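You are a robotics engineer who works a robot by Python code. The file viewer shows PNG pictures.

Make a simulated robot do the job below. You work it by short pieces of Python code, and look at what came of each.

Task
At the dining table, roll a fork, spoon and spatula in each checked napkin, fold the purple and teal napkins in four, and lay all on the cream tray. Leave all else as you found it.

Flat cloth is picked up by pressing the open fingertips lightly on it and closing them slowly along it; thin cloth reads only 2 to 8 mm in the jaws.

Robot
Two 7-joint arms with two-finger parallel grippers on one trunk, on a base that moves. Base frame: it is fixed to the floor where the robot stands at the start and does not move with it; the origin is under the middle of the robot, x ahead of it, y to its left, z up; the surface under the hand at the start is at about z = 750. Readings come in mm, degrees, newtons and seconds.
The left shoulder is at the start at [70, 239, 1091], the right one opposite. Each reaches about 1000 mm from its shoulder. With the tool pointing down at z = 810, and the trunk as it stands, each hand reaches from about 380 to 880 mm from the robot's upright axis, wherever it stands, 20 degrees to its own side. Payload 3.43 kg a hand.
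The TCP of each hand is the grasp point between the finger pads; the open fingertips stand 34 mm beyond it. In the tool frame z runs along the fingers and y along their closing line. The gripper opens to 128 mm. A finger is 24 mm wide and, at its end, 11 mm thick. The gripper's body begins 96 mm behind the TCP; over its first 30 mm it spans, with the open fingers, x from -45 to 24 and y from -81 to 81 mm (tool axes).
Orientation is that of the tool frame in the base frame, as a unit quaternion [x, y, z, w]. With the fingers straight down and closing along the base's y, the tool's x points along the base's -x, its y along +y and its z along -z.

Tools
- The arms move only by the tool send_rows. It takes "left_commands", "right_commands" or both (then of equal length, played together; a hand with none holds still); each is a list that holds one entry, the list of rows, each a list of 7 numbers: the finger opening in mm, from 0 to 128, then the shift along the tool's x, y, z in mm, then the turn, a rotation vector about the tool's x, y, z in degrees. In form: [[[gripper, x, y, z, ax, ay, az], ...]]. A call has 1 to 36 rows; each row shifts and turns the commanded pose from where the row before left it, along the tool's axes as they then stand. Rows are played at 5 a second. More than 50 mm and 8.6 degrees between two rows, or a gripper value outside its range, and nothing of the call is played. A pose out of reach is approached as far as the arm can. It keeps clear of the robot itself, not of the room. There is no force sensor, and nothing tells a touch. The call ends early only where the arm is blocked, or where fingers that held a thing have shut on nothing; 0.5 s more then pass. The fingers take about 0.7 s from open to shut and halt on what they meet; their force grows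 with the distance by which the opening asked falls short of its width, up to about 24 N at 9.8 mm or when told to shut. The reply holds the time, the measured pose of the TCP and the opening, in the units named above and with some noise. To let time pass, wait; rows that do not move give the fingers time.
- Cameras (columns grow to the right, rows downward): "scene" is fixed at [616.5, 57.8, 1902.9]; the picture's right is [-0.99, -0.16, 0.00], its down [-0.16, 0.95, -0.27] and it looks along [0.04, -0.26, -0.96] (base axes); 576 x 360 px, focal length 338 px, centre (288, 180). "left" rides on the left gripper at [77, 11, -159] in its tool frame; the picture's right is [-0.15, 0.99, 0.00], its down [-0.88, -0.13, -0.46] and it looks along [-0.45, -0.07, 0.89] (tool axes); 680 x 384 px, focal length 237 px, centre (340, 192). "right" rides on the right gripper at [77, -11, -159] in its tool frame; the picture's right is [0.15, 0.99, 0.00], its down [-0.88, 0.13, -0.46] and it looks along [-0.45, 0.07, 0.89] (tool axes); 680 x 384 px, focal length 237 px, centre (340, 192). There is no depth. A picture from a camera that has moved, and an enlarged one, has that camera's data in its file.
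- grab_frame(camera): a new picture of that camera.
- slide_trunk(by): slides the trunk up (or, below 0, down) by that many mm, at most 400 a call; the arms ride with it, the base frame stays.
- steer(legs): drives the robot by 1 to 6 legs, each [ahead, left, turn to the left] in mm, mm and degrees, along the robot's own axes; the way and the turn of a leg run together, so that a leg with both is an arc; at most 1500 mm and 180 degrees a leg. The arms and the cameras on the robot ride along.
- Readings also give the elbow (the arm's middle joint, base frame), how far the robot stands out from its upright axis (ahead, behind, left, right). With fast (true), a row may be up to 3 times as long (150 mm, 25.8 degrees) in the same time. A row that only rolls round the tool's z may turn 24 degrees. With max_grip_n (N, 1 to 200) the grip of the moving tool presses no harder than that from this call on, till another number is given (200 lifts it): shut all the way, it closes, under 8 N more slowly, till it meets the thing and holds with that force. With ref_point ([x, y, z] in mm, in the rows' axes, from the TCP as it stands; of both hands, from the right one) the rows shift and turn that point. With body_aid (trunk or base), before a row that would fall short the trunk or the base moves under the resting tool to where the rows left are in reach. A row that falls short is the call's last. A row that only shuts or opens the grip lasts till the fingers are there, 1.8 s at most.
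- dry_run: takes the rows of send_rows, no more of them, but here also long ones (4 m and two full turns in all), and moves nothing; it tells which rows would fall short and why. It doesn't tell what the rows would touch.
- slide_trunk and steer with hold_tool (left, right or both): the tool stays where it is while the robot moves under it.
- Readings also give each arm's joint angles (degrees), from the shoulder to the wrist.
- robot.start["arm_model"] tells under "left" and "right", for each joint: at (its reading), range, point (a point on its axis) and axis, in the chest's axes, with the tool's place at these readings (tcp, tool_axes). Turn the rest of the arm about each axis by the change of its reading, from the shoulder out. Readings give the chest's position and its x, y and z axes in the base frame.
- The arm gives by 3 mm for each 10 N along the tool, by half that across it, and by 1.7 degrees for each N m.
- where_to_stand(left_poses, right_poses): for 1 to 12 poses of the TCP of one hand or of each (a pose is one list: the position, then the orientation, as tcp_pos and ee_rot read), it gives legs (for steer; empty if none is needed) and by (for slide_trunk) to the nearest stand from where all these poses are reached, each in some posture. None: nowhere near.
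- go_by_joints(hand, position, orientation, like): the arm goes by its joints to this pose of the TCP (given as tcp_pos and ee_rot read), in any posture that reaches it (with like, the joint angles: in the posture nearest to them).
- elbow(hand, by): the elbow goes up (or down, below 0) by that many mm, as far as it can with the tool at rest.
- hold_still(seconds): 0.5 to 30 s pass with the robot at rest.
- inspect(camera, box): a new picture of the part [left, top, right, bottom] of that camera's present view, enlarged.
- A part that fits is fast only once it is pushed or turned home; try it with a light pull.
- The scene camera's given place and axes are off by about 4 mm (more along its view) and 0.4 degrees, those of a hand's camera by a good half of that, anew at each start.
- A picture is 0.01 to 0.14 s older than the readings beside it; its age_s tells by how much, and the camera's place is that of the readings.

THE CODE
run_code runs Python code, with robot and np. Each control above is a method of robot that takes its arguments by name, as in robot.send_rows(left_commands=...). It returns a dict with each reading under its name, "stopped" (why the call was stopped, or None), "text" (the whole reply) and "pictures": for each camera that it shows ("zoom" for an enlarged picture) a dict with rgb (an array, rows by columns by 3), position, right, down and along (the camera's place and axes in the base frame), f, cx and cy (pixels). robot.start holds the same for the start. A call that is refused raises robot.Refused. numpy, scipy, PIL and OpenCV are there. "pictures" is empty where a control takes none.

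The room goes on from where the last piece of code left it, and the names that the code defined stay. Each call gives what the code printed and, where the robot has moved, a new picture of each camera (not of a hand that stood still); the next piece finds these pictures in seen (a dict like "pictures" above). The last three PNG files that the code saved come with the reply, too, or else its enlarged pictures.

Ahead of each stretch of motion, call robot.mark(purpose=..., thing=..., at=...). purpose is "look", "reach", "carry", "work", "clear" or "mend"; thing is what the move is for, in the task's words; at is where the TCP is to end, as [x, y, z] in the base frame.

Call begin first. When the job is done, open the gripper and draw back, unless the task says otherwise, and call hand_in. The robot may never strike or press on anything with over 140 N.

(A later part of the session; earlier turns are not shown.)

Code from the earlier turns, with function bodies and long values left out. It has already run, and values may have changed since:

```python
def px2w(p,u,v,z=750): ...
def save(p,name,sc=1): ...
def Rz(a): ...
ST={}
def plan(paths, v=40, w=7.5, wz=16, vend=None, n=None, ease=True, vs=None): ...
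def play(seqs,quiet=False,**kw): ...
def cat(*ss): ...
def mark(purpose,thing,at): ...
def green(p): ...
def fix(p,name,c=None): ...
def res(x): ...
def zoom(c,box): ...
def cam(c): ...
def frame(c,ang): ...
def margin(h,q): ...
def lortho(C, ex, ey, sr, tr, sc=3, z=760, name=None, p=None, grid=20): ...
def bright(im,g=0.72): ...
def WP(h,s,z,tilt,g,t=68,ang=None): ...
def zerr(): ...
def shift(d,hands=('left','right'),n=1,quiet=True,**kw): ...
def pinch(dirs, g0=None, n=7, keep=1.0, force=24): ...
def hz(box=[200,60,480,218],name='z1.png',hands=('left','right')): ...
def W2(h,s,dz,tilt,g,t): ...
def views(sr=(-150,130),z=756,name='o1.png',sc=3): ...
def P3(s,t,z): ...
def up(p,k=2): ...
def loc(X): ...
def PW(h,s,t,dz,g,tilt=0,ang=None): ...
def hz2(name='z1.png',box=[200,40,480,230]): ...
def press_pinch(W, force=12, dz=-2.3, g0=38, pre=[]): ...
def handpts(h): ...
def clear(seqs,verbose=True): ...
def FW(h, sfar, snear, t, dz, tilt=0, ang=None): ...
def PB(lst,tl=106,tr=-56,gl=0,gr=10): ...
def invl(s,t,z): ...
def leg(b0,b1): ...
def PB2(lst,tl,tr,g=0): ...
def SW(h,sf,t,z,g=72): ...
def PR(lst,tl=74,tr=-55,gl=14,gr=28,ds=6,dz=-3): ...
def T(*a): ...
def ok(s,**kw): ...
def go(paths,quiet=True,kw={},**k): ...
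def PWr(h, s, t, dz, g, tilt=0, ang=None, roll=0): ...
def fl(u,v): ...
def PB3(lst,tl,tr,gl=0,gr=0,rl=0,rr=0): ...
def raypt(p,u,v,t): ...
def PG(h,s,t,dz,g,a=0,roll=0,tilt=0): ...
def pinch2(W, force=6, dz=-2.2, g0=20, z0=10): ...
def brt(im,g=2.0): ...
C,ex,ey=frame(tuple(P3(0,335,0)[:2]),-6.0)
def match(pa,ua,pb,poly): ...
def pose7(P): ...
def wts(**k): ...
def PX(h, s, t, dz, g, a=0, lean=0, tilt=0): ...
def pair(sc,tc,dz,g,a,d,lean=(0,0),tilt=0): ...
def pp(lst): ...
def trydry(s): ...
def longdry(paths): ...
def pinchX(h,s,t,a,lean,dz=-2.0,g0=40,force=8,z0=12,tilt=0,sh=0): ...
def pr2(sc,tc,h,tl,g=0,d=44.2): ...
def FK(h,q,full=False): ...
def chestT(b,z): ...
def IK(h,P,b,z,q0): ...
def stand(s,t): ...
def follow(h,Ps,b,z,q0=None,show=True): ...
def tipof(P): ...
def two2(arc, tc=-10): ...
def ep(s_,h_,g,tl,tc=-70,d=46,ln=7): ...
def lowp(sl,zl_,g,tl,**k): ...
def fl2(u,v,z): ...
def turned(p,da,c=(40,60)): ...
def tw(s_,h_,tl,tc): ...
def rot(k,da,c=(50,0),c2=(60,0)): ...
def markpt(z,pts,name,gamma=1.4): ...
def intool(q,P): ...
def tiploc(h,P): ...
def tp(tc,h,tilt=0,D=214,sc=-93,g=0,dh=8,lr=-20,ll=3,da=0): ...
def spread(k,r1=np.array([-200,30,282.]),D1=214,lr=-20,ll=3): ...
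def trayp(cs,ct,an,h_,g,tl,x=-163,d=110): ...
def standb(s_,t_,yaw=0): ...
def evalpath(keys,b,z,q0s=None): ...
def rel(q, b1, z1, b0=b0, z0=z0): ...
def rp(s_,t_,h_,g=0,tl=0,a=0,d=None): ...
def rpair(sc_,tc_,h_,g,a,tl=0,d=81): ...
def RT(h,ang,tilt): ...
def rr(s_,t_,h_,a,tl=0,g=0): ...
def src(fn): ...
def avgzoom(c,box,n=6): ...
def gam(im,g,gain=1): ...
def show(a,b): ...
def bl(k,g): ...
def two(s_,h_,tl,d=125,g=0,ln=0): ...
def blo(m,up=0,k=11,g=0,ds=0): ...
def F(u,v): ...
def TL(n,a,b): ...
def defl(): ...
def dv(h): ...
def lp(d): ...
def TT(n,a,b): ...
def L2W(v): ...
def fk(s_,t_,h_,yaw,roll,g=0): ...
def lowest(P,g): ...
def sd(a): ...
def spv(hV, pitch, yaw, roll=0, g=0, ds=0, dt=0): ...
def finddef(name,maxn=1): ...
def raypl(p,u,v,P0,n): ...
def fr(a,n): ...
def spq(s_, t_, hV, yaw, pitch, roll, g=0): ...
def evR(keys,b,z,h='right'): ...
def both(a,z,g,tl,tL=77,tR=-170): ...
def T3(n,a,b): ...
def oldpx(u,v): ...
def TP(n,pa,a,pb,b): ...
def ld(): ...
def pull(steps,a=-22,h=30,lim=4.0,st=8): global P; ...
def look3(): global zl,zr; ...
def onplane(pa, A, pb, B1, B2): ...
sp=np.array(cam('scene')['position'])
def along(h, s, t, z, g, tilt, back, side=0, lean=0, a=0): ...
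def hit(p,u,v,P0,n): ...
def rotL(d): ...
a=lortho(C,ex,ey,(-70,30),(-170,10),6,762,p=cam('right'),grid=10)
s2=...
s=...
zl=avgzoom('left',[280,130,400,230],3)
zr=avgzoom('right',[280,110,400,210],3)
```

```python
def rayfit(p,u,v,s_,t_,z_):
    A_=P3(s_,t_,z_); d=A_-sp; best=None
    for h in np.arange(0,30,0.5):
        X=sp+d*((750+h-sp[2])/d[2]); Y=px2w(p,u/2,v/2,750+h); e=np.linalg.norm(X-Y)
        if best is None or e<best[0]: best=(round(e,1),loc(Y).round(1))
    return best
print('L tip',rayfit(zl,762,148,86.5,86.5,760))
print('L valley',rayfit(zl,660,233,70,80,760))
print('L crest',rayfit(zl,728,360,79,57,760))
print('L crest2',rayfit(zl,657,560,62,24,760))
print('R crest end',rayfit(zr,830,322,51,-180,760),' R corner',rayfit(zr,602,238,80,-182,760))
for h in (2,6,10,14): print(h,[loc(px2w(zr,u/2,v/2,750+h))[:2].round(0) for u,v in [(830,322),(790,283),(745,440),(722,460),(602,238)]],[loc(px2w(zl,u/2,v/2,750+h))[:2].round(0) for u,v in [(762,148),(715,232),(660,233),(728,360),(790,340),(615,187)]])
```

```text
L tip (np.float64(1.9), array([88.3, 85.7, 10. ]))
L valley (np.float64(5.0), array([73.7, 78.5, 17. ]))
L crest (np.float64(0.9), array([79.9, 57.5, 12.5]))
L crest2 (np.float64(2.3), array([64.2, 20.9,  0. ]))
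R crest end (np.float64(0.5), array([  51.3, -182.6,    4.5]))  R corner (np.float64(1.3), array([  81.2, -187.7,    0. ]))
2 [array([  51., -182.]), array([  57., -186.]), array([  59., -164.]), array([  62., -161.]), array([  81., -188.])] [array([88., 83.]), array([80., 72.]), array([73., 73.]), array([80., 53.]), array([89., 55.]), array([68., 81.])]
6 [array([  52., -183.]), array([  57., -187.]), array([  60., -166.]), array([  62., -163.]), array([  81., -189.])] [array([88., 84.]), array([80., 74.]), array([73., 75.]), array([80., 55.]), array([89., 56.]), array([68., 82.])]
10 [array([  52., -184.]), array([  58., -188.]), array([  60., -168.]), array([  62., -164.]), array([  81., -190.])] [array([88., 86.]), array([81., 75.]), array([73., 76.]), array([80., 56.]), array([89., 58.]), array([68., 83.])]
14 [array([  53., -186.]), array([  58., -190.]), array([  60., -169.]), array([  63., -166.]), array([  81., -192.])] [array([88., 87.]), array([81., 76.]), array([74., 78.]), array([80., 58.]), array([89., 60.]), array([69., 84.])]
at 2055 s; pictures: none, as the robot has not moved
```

```python
s=plan({'left':[PX('left',79.5,72,20,25,0),PX('left',79.5,72,3.6,25,0)],'right':[PX('right',56.5,-168,20,22,0),PX('right',56.5,-168,3.0,22,0)]},vs=[20,6])
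s2={'left':[PX('left',80,72,3.6,g,0) for g in (20,15,10,5,0,0)],'right':[PX('right',a,-168,3.0,g,0) for a,g in ((58.5,17),(61,12),(63,7),(64,3),(64,0),(64,0))]}
mark('reach','blue checked napkin',s2['right'][-1][0])
play(ok(cat(s,s2)),quiet=True,max_grip_n=8); print(ST['left_opening'],ST['right_opening'],zerr())
Ll=[(76,22,4),(56,51,16),(15,70,28),(-25,65,38),(-50,43,42)]
Lr=[(61,20,4),(43,46,16),(8,60,28),(-24,56,38),(-42,41,42)]
if 1.2<ST['left_opening']<7 and 1.2<ST['right_opening']<7:
    s=plan({'left':[PX('left',a,73,z,0,0,0,tl) for a,z,tl in Ll],'right':[PX('right',a,-168,z,0,0,0,tl) for a,z,tl in Lr]},v=16); ok(s); clear(s)
    mark('work','blue checked napkin',PX('right',-51,-168,23,0,0,0,42)[0])
    play(s,quiet=True); print(ST['left_opening'],ST['right_opening'])
im=lortho(C,ex,ey,(-180,80),(-220,140),3.4,768,'o1.png')
zr=avgzoom('right',[220,100,440,250],2); save(gam(zr['rgb'],0.7,1.4),'a2.png',2)
zl=avgzoom('left',[240,100,460,250],2); save(gam(zl['rgb'],0.7,1.4),'a3.png',2)
```

```text
6.9 2.3 {'left': (np.float64(755.0), np.float64(-0.1)), 'right': (np.float64(750.2), np.float64(-1.0))}
{'left': {'pot': 50, 'leaves': 111, 'body_z': 85}, 'right': {'pot': 252, 'leaves': 271, 'body_z': 80}}
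6.9 2.3
at 2062 s; pictures: scene, right, left, o1.png, a2.png, a3.png
```

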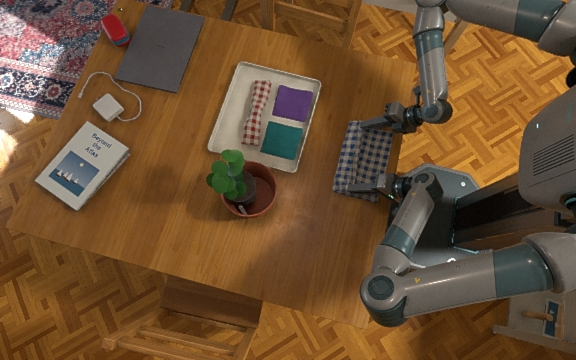

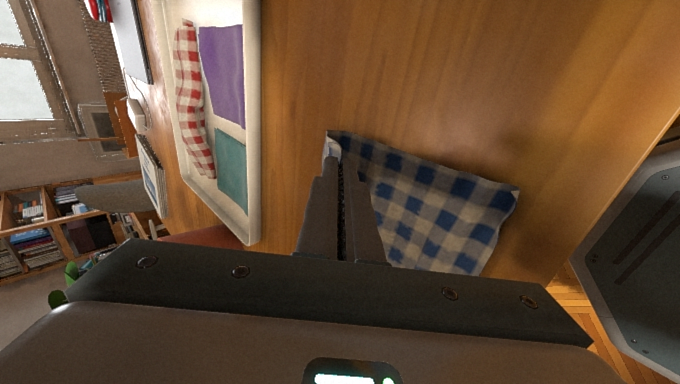

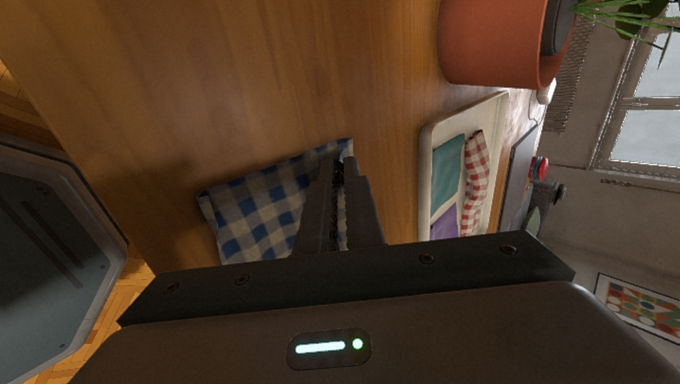

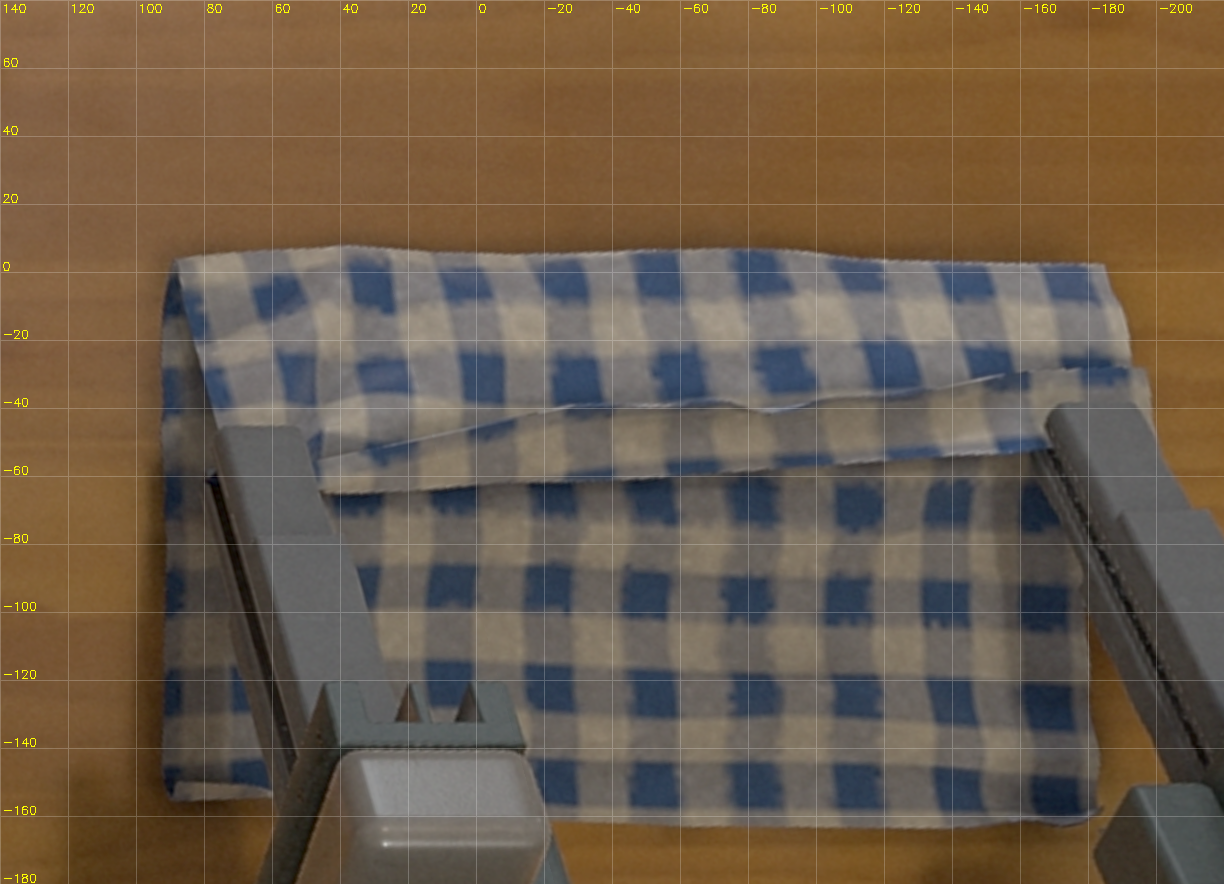

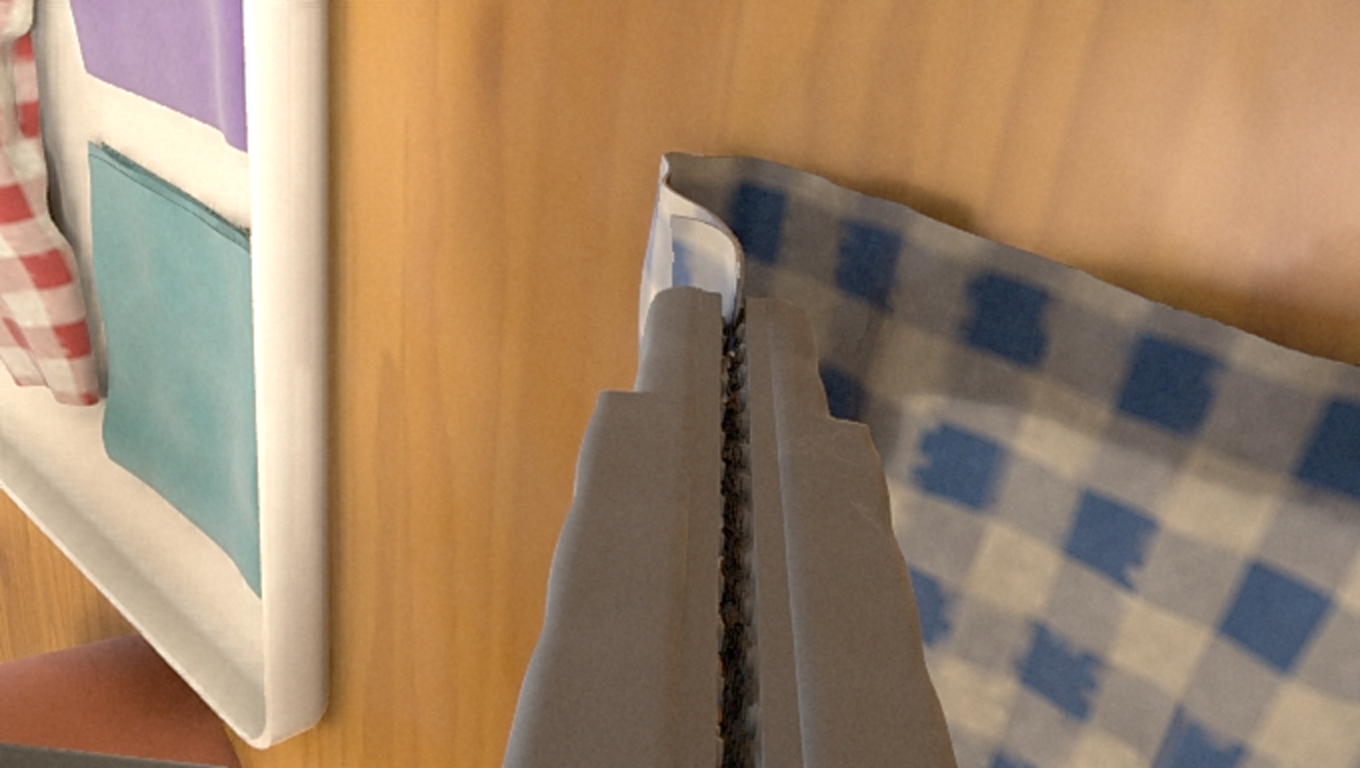

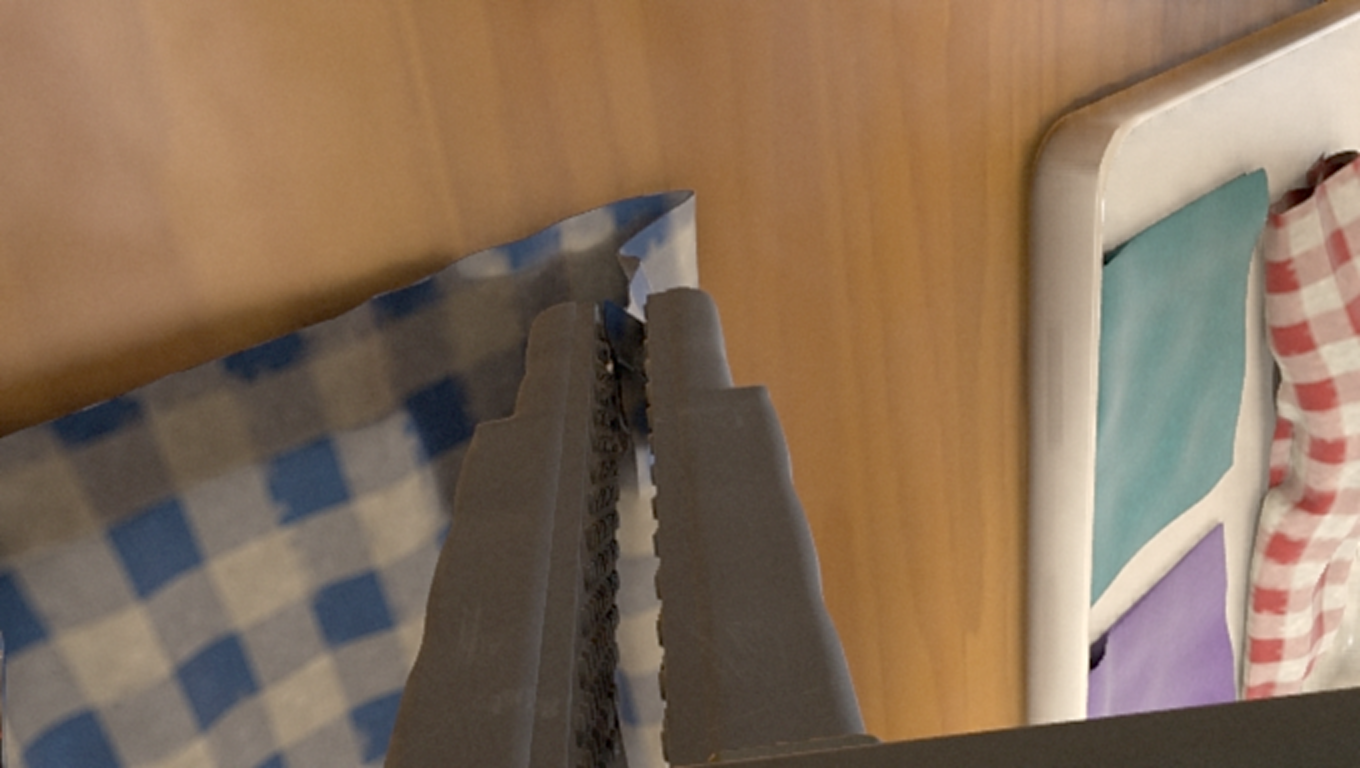

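```python
s=plan({'left':[PX('left',-65,74,18,0,0,0,42)],'right':[PX('right',-55,-168,21,0,0,0,42)]},v=7)
s=cat(s,{h:[(s[h][-1][0],s[h][-1][1],g) for g in (15,22)] for h in s})
play(ok(s),quiet=True)
mark('reach','blue checked napkin',PX('left',-150,76,-2,24,0)[0])
go({'left':[PX('left',-87,76,39,25,0,0,32),PX('left',-146,78,34,26,0,0,0)],'right':[PX('right',-77,-170,42,25,0,0,32),PX('right',-150,-172,34,26,0,0,0)]},v=22)
im=lortho(C,ex,ey,(-190,40),(-220,140),3.4,762,'o1.png')
zl=avgzoom('left',[280,120,470,240],3); zr=avgzoom('right',[210,110,400,230],3); save(gam(zl['rgb'],0.65,1.4),'b.png',2); save(gam(zr['rgb'],0.7,1.3),'c.png',2)
```

```text
at 2066 s; pictures: scene, right, left, o1.png, b.png, c.png
```

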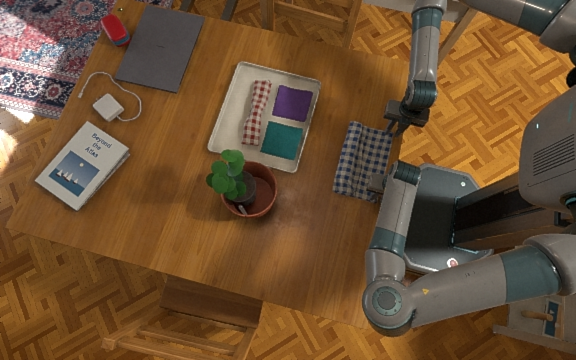

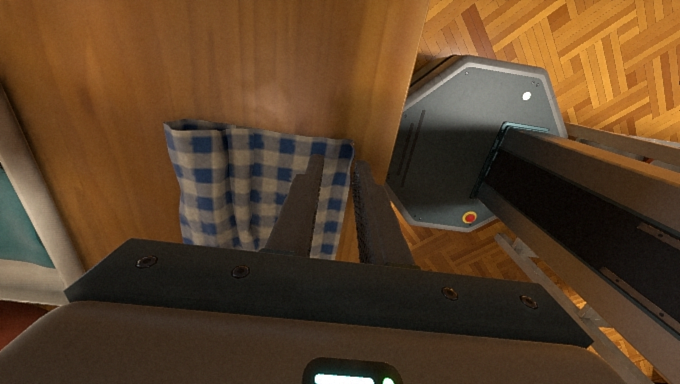

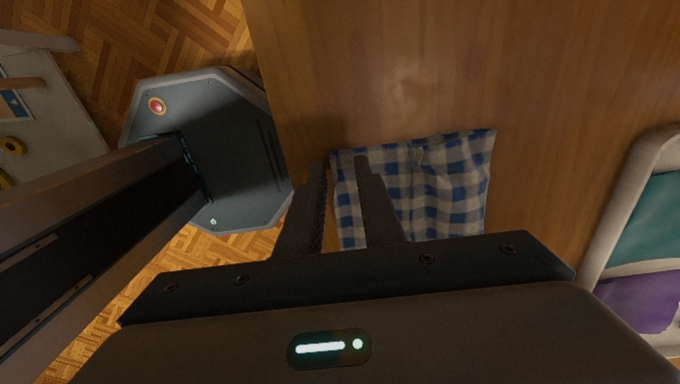

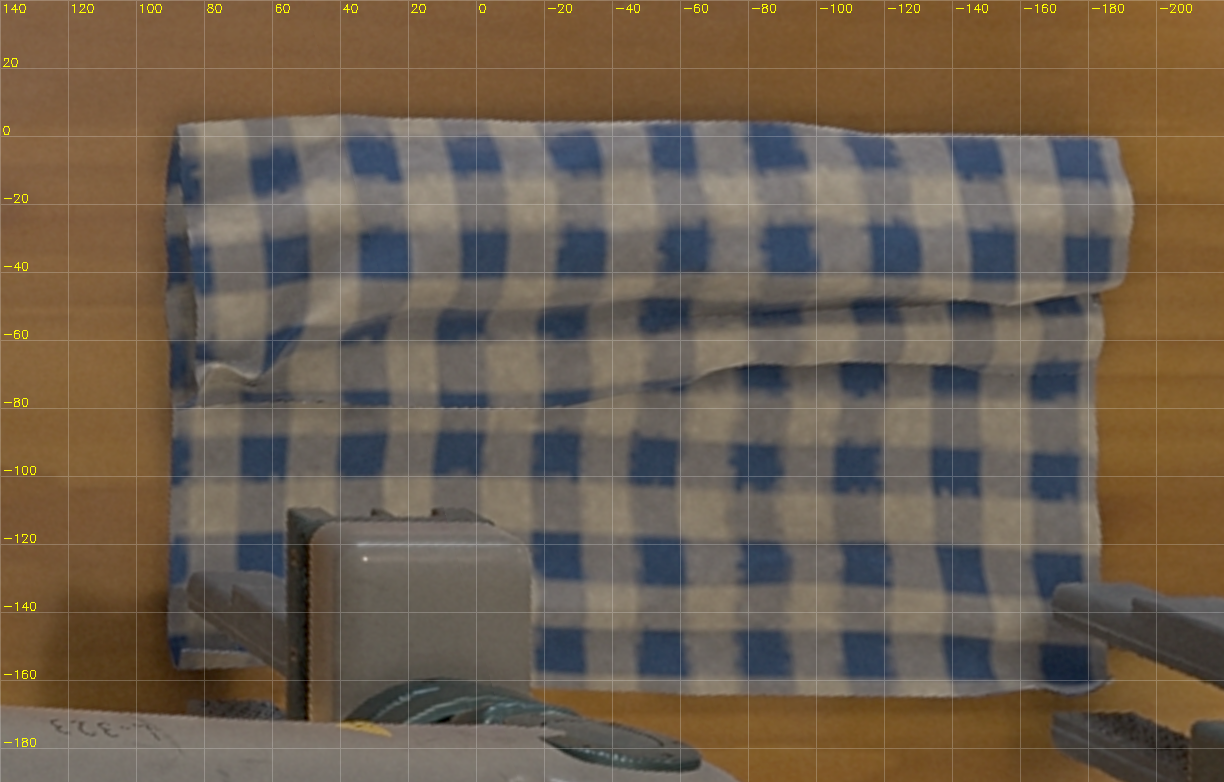

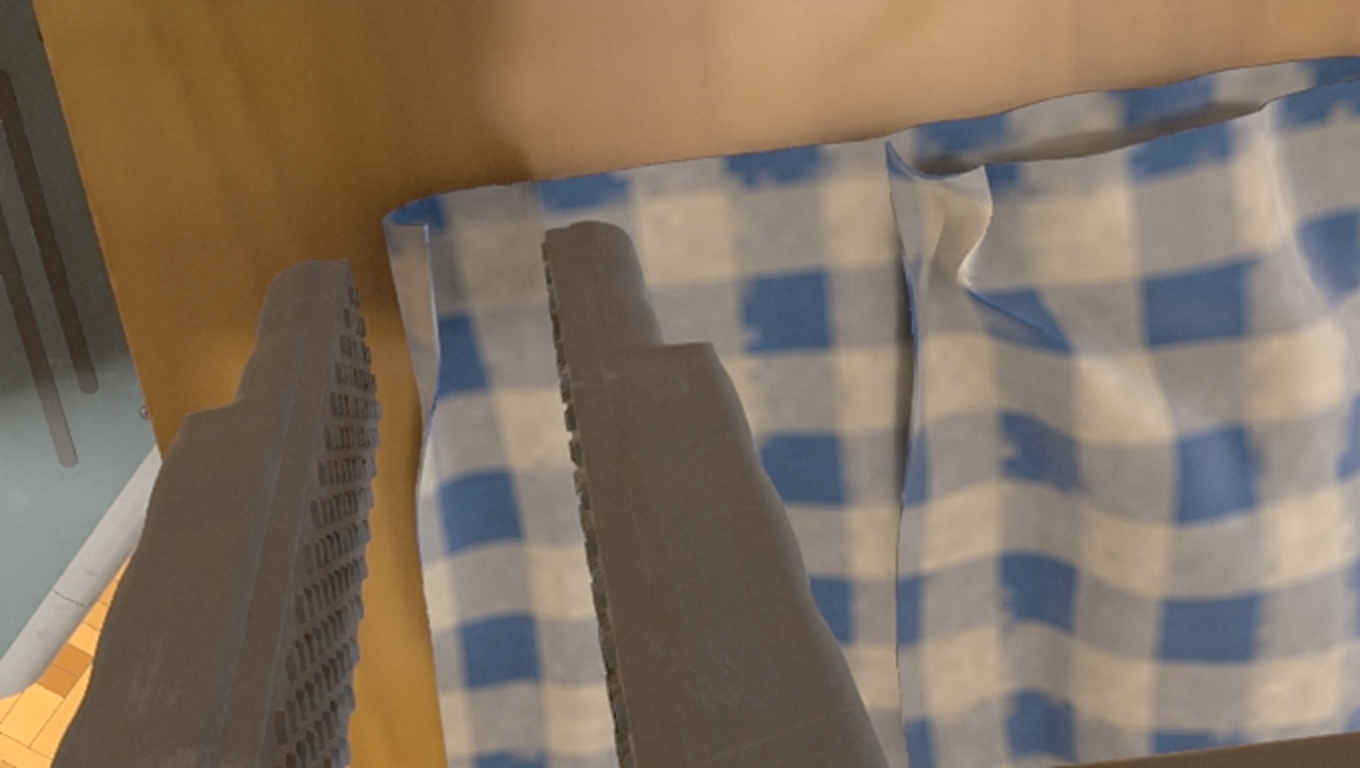

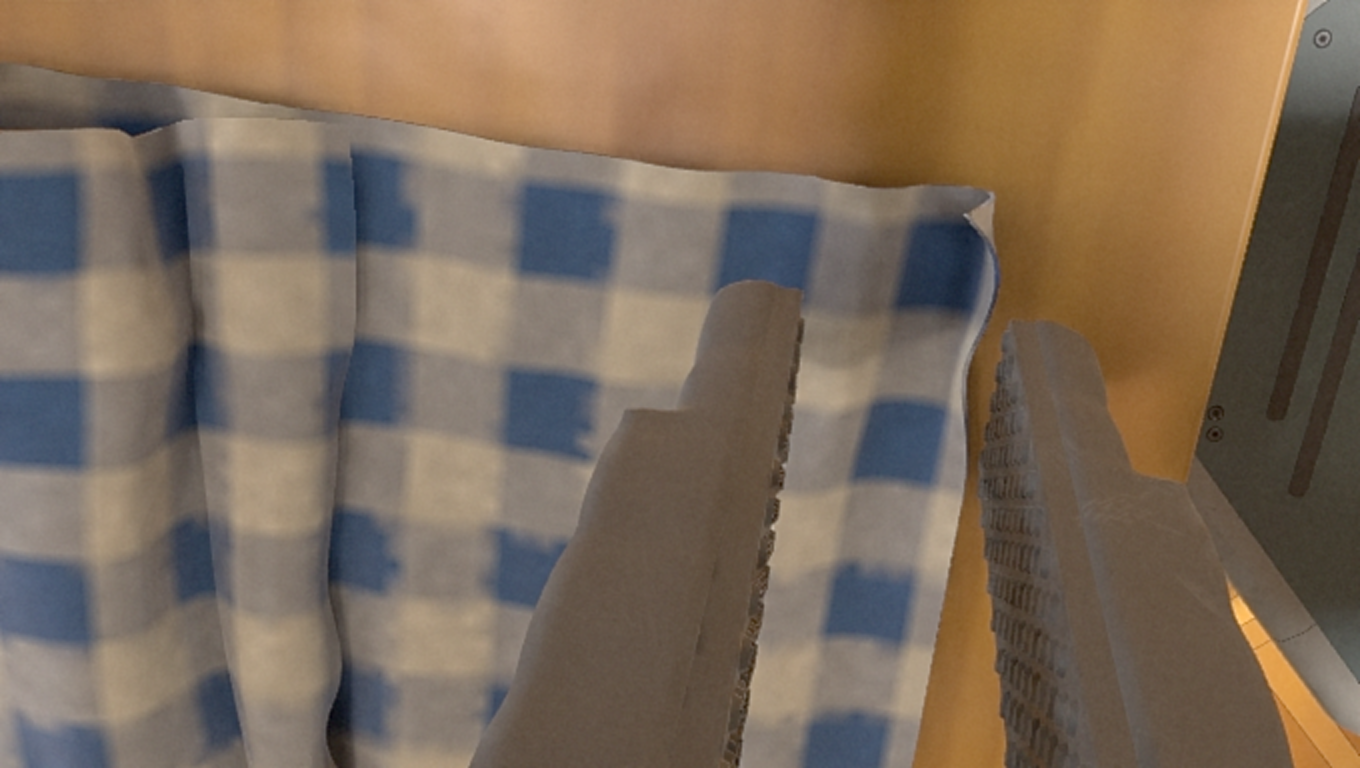

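```python
for a,z in [(-23,77),(11,50),(25,29),(37,22),(48,14),(53,8),(58,9),(74,16)]:
    print(a,z,[(tl,clear({'left':[PX('left',a,76,z,0,0,0,tl)]},False)['left']['pot'],clear({'left':[PX('left',a,76,z,0,0,-6,tl)]},False)['left']['pot']) for tl in (-27,-22,-17,-12,-7)])
```

```text
-23 77 [(-27, 89, 95), (-22, 100, 106), (-17, 112, 118), (-12, 124, 130), (-7, 137, 143)]
11 50 [(-27, 52, 60), (-22, 61, 68), (-17, 72, 79), (-12, 84, 90), (-7, 96, 103)]
25 29 [(-27, 33, 43), (-22, 46, 53), (-17, 54, 61), (-12, 64, 71), (-7, 75, 82)]
37 22 [(-27, 21, 33), (-22, 34, 44), (-17, 43, 51), (-12, 52, 60), (-7, 63, 70)]
48 14 [(-27, 12, 24), (-22, 23, 34), (-17, 34, 42), (-12, 42, 50), (-7, 52, 59)]
53 8 [(-27, 9, 22), (-22, 17, 28), (-17, 29, 40), (-12, 37, 45), (-7, 46, 54)]
58 9 [(-27, 6, 19), (-22, 14, 26), (-17, 27, 36), (-12, 33, 42), (-7, 42, 51)]
74 16 [(-27, 2, 11), (-22, 10, 20), (-17, 14, 24), (-12, 22, 31), (-7, 33, 42)]
at 2066 s; pictures: none, as the robot has not moved
```

```python
Lp=[(-139,27,-2),(-112,66,-8),(-67,87,-15),(-23,76,-21),(11,50,-24),(24,30,-24)]
test=pp([{'left':PX('left',a,76,z,0,0,0,tl),'right':PX('right',a+1,-172,z,0,0,0,tl)} for a,z,tl in Lp+[(37,22,-22),(48,14,-20)]])
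st=plan(test,v=30); ok(st); cl=clear(st); assert cl['left']['pot']>15 and cl['left']['leaves']>15
mark('reach','blue checked napkin',PX('left',-156,76,-2,22,0)[0])
pinch2({'left':(-155,76,0,1),'right':(-159,-172,0,1)},force=6,dz=-2.2,g0=22,z0=18)
if 1.2<ST['left_opening']<8 and 1.2<ST['right_opening']<8:
    s=plan(pp([{'left':PX('left',a,76,z,0,0,0,tl),'right':PX('right',a-1,-172,z,0,0,0,tl)} for a,z,tl in Lp]),v=20); ok(s)
    mark('work','blue checked napkin',PX('left',50,76,9,0,0,0,-20)[0])
    play(s,quiet=True); print(ST['left_opening'],ST['right_opening'])
im=lortho(C,ex,ey,(-130,90),(-220,140),3.4,765,'o1.png')
zr=avgzoom('right',[240,100,460,250],2); save(gam(zr['rgb'],0.7,1.4),'a2.png',2)
zl=avgzoom('left',[220,100,440,250],2); save(gam(zl['rgb'],0.7,1.4),'a3.png',2)
```

```text
{'left': {'pot': 28, 'leaves': 69, 'body_z': 109}, 'right': {'pot': 243, 'leaves': 242, 'body_z': 106}}
{'left': (np.float64(751.3), np.float64(2.0)), 'right': (np.float64(748.7), np.float64(2.7))} 1.7 1.7
1.7 1.7
at 2072 s; pictures: scene, right, left, o1.png, a2.png, a3.png
```

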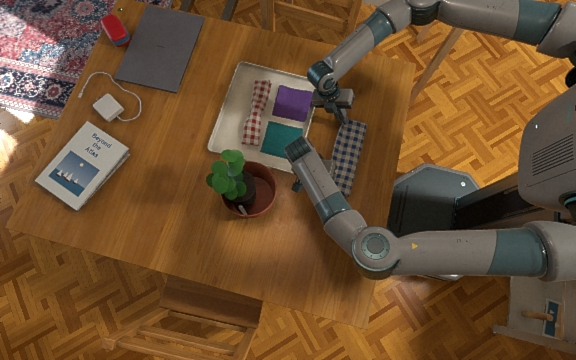

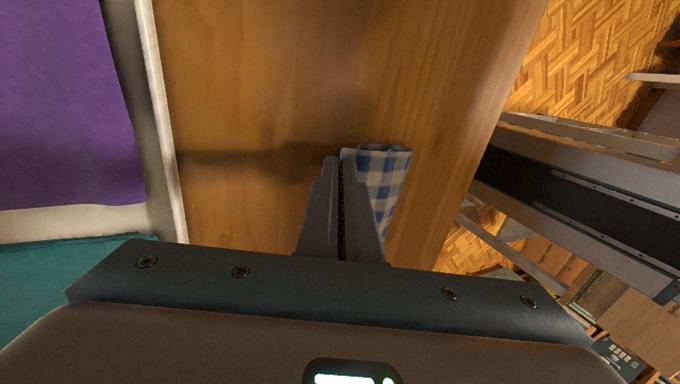

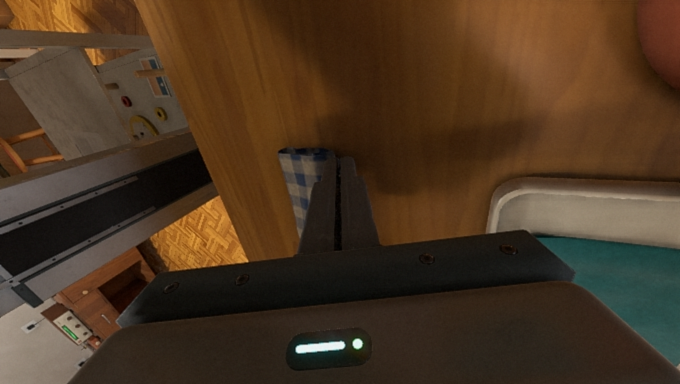

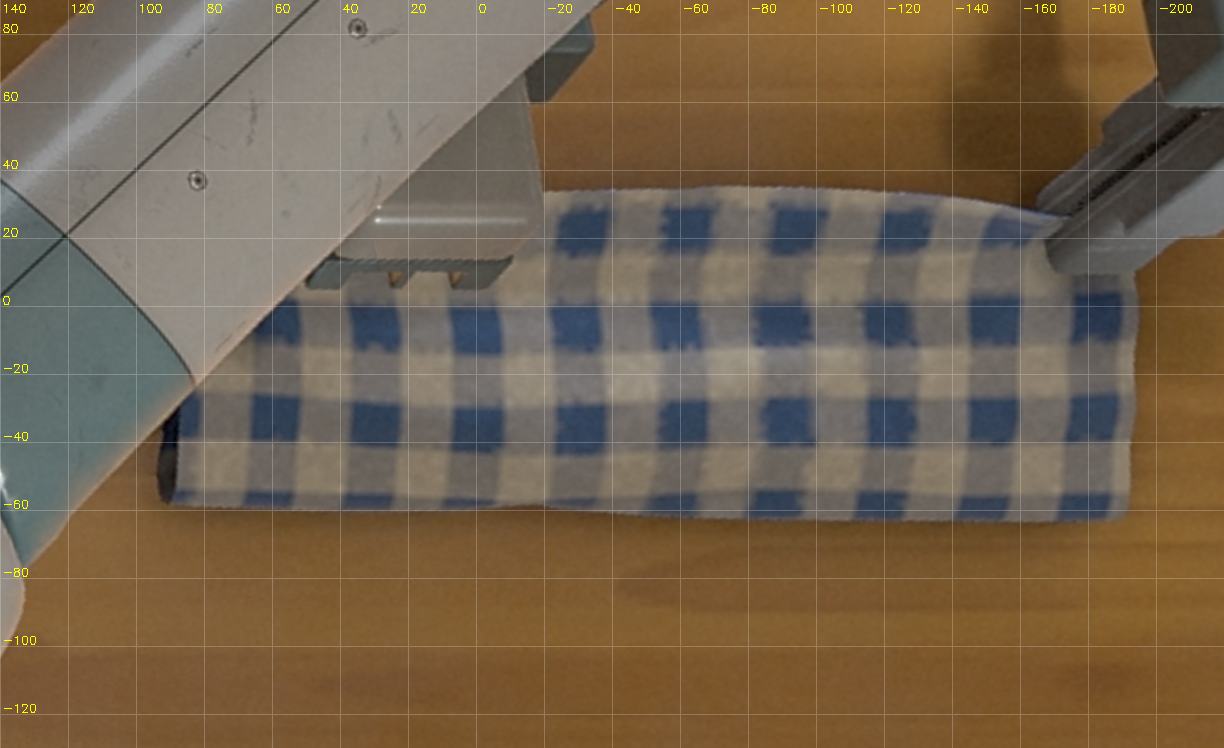

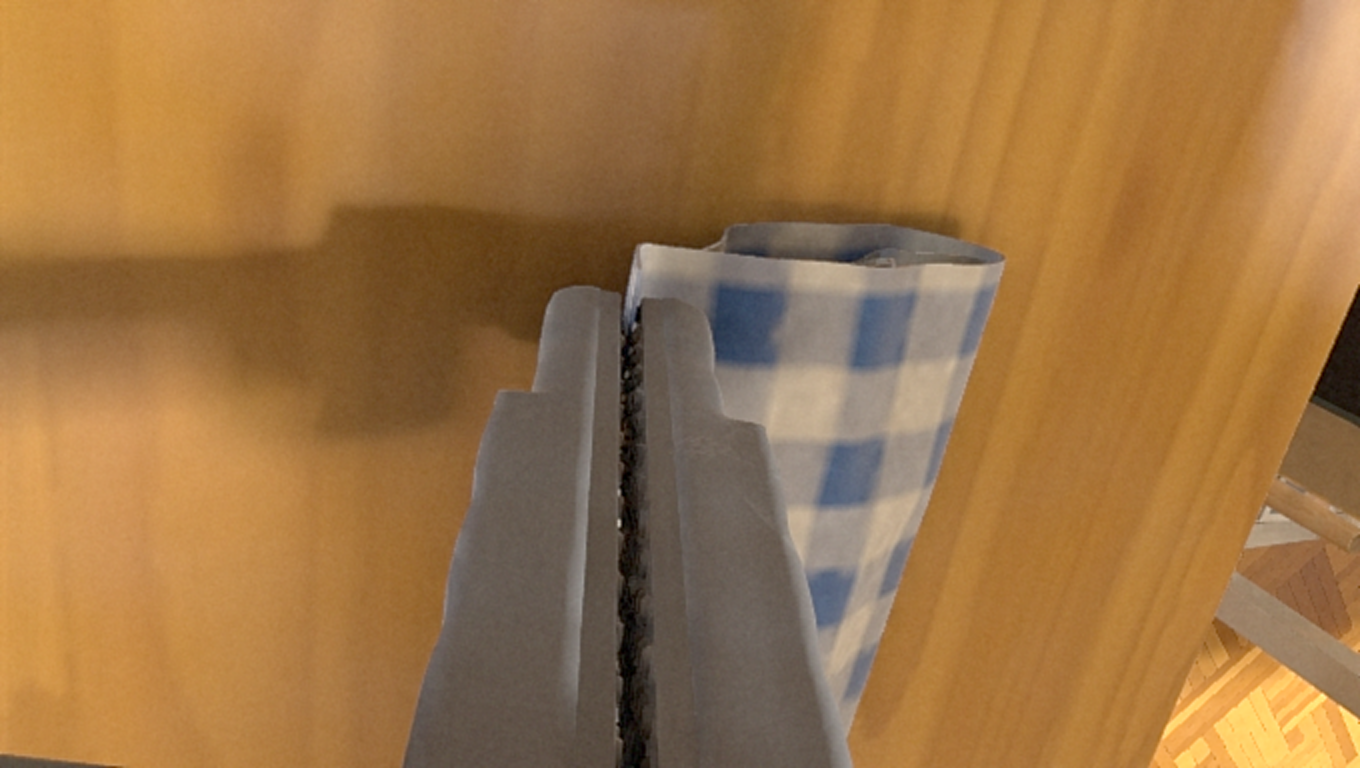

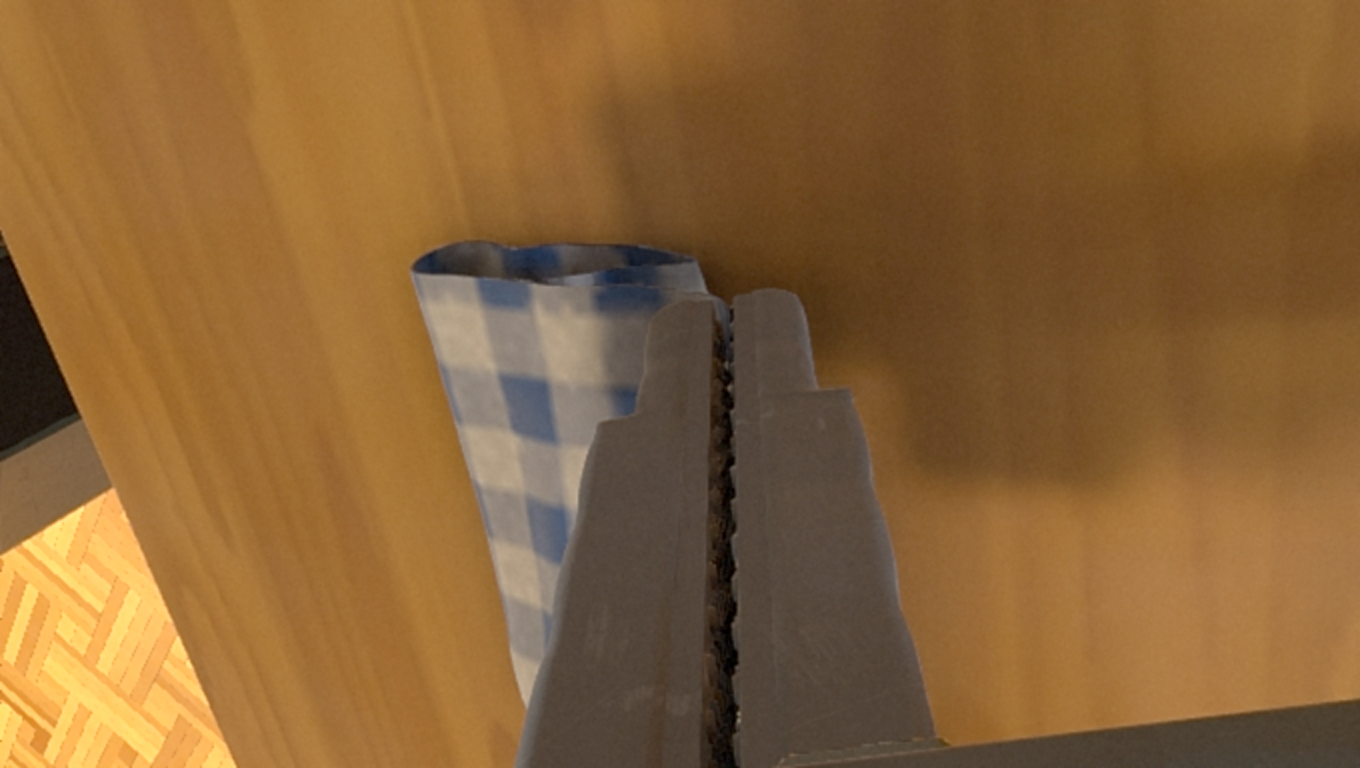

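```python
def bothB(a,z,g,tl): return {'left':PX('left',a,76,z,g,0,0,tl),'right':PX('right',a-1,-172,z,g,0,0,tl)}
s=plan(pp([bothB(37,23,0,-22),bothB(48,15,0,-20)]),v=8); ok(s); cl=clear(s); assert cl['left']['pot']>15
mark('work','blue checked napkin',s['left'][-1][0])
play(s,quiet=True); print(ST['left_opening'],ST['right_opening'],ld())
im=lortho(C,ex,ey,(-110,90),(-220,140),3.4,762,'o1.png')
zr=avgzoom('right',[280,100,460,230],2); save(gam(zr['rgb'],0.7,1.4),'a2.png',2)
zl=avgzoom('left',[220,100,400,230],2); save(gam(zl['rgb'],0.7,1.4),'a3.png',2)
```

```text
{'left': {'pot': 28, 'leaves': 69, 'body_z': 110}, 'right': {'pot': 243, 'leaves': 243, 'body_z': 107}}
1.7 1.7 (array([-0.4, -1. , -0.6]), array([-0.5, -0.5, -0.5]))
at 2074 s; pictures: scene, right, left, o1.png, a2.png, a3.png
```

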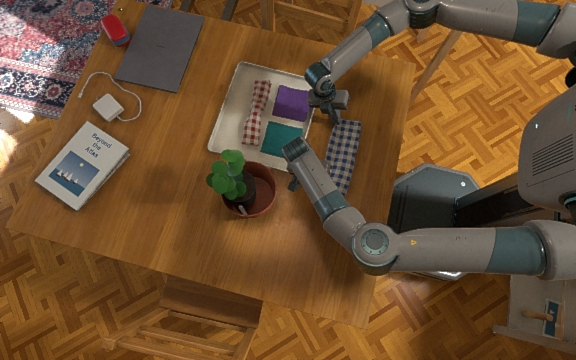

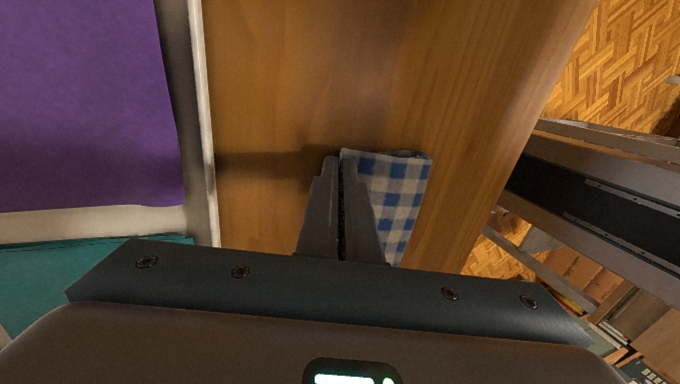

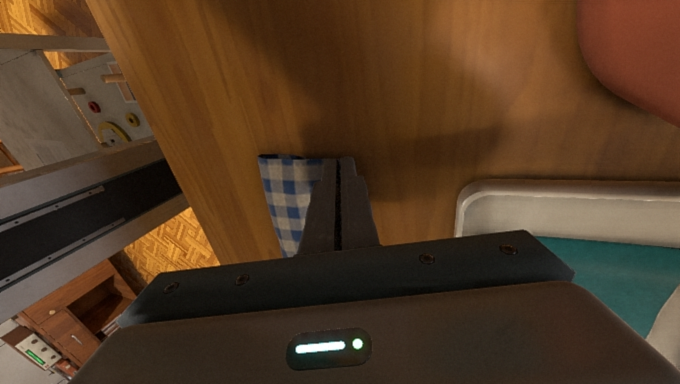

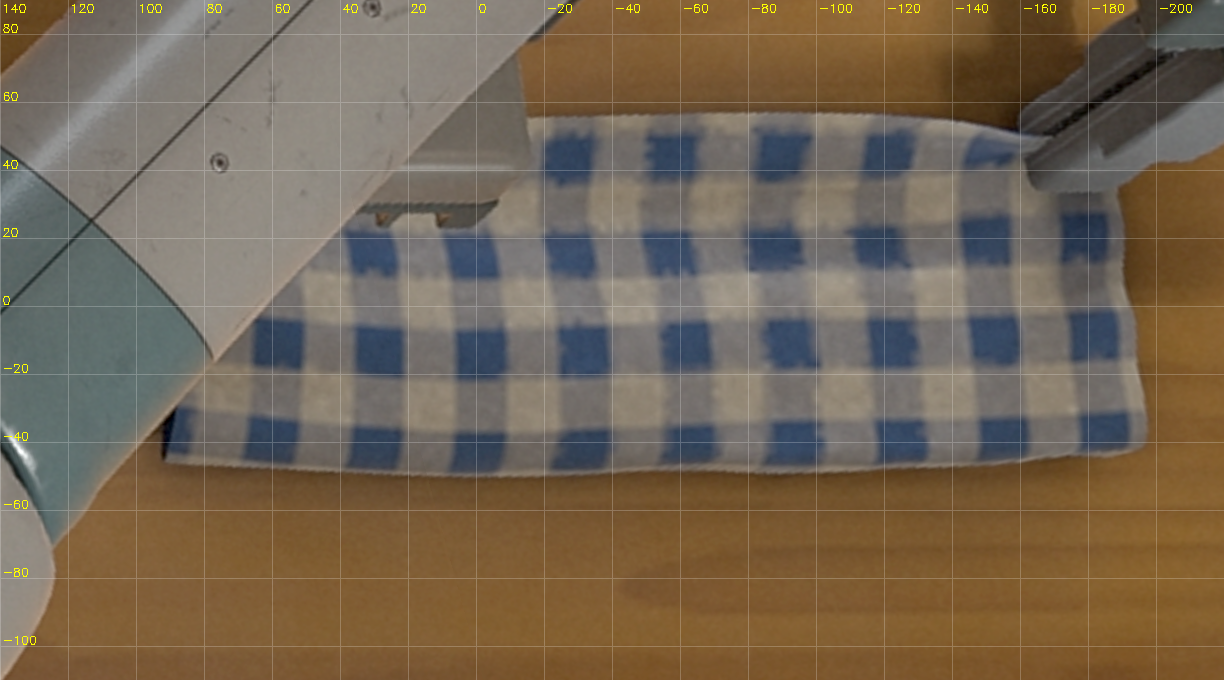

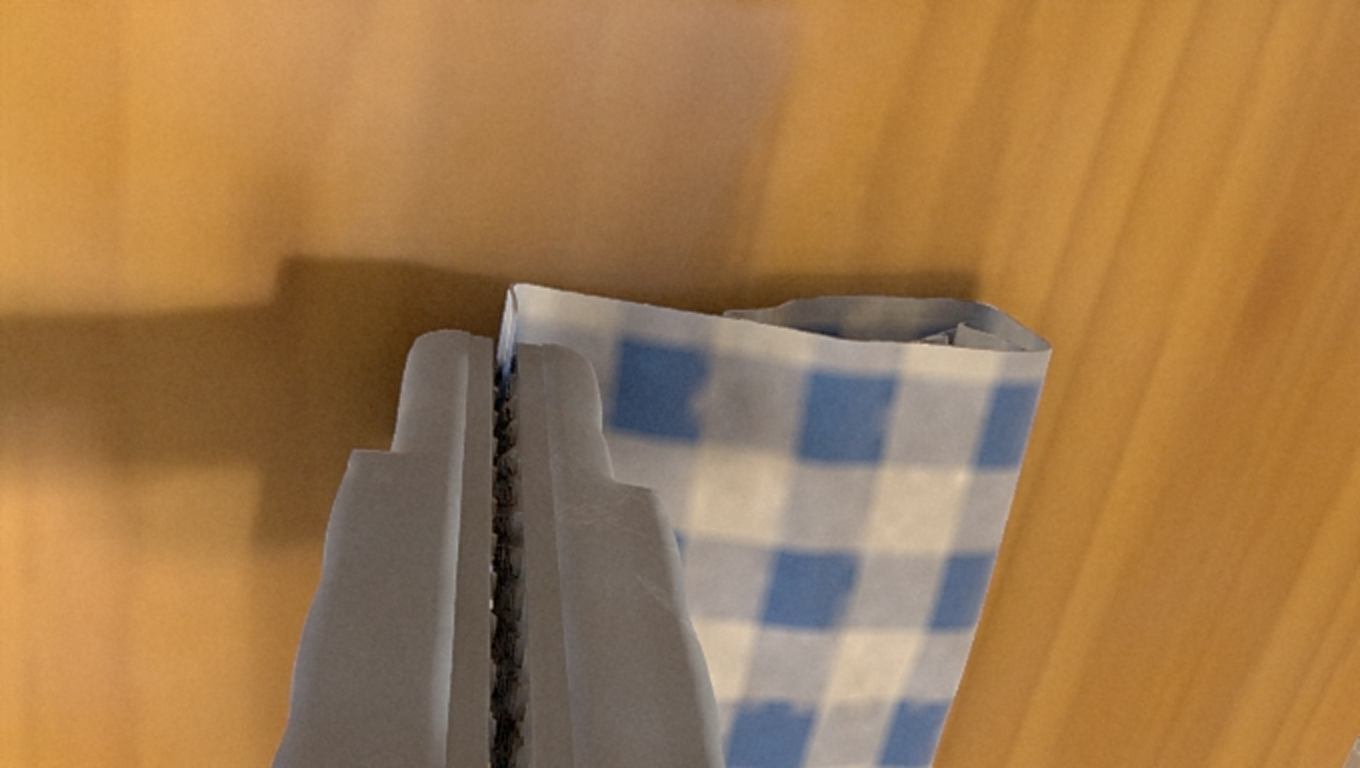

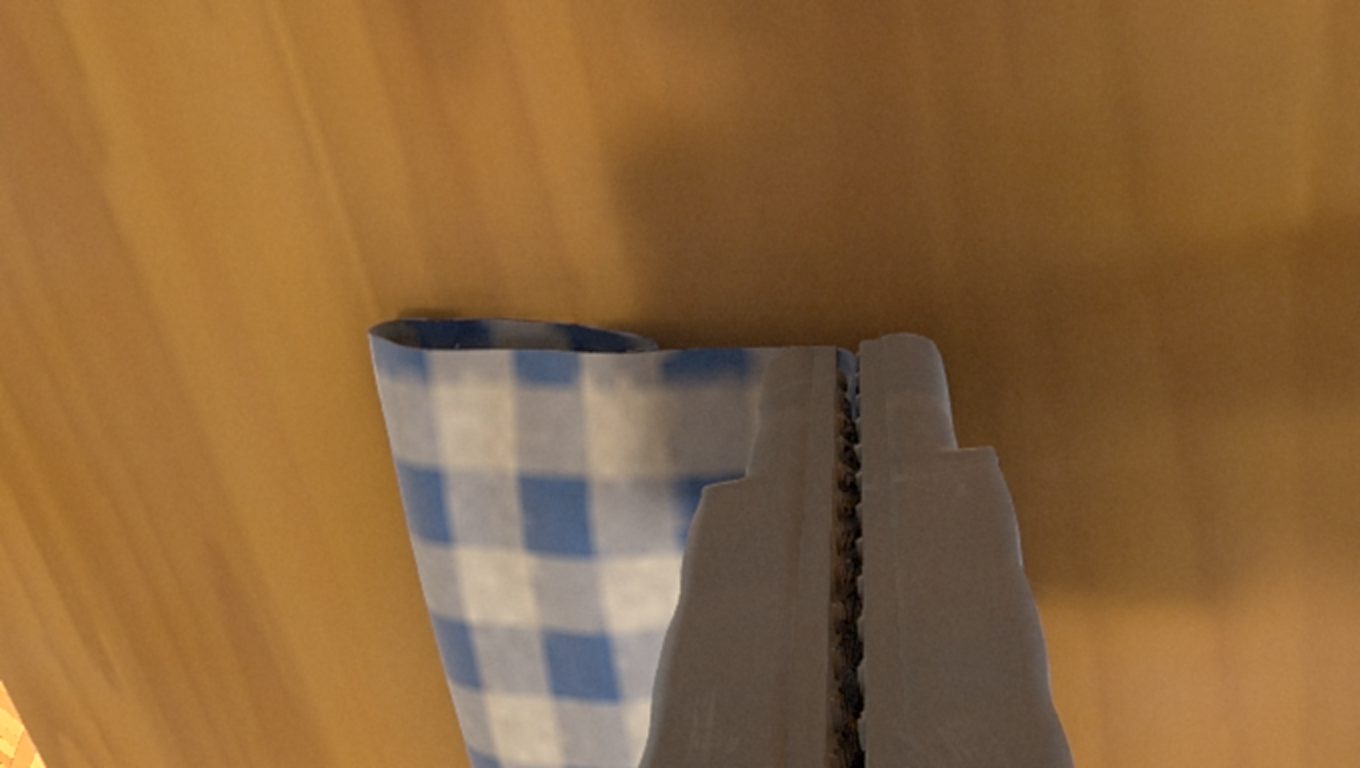

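```python
b=ST['robot x, y, heading']
keys=[PX('right',-20,-46,56,68,0),PX('right',-20,-46,1.5,20,0),PX('right',-12,-50,27,20,0),PX('right',60,-95,86,20,0),PX('right',250,-125,86,20,2,5),PX('right',385,-129,45,20,2,5),PX('right',424,-129,10,20,2,2),PX('right',420,-129,80,44,2)]
for sb,tb,hd in [(-415,-60,0),(-400,-60,0),(-390,-60,0),(-380,-60,0),(-390,-90,0),(-400,-90,10),(-420,-110,15),(-430,-120,20),(-410,-80,15),(-400,-60,10)]:
    for z in (1160,1200,1232):
        es,qs=evR(keys,standb(sb,tb,hd),z); print(sb,tb,hd,z,es,qs[2][3],qs[6][3],round(np.hypot(sb+178,tb+380)))
print(finddef('standb'))
```

```text
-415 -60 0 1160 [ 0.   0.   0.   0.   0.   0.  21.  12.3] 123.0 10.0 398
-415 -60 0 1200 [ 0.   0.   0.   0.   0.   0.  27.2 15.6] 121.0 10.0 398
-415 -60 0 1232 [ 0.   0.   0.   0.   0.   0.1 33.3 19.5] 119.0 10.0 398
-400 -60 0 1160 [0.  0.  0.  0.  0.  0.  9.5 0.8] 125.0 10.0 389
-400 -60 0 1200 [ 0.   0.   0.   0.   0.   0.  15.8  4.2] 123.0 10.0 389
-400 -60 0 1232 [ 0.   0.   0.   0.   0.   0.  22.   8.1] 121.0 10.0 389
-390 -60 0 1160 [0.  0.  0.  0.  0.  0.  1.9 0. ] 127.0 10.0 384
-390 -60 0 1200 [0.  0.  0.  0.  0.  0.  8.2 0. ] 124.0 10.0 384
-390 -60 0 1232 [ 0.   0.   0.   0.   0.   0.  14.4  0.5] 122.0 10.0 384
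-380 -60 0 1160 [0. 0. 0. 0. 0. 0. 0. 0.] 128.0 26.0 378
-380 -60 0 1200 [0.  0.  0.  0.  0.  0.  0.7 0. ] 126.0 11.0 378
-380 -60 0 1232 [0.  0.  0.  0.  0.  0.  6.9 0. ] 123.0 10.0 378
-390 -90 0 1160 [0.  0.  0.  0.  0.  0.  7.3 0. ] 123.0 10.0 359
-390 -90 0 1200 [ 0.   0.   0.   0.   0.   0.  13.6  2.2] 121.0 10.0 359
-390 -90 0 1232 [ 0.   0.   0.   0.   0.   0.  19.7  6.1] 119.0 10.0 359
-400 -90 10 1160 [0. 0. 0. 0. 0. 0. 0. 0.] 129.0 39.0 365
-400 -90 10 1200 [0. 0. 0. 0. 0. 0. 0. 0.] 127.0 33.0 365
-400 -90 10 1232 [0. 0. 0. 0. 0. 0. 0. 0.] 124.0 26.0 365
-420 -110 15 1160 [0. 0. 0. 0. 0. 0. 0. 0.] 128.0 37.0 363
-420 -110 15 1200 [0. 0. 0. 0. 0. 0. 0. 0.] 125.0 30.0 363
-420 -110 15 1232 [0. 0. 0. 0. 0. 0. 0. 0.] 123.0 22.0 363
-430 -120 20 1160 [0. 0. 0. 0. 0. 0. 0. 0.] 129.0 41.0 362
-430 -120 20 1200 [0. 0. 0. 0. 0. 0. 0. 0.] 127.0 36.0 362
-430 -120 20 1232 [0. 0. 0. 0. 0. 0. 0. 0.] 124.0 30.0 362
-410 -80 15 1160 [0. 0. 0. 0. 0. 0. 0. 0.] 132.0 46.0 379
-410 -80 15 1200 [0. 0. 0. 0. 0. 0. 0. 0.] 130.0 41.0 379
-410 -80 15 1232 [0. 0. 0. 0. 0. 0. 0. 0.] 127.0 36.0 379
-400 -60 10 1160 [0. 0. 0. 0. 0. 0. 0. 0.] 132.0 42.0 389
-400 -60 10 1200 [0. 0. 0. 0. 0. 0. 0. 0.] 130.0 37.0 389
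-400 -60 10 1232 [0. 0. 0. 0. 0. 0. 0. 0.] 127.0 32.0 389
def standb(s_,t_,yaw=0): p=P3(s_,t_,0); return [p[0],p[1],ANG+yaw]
at 2074 s; pictures: none, as the robot has not moved
```

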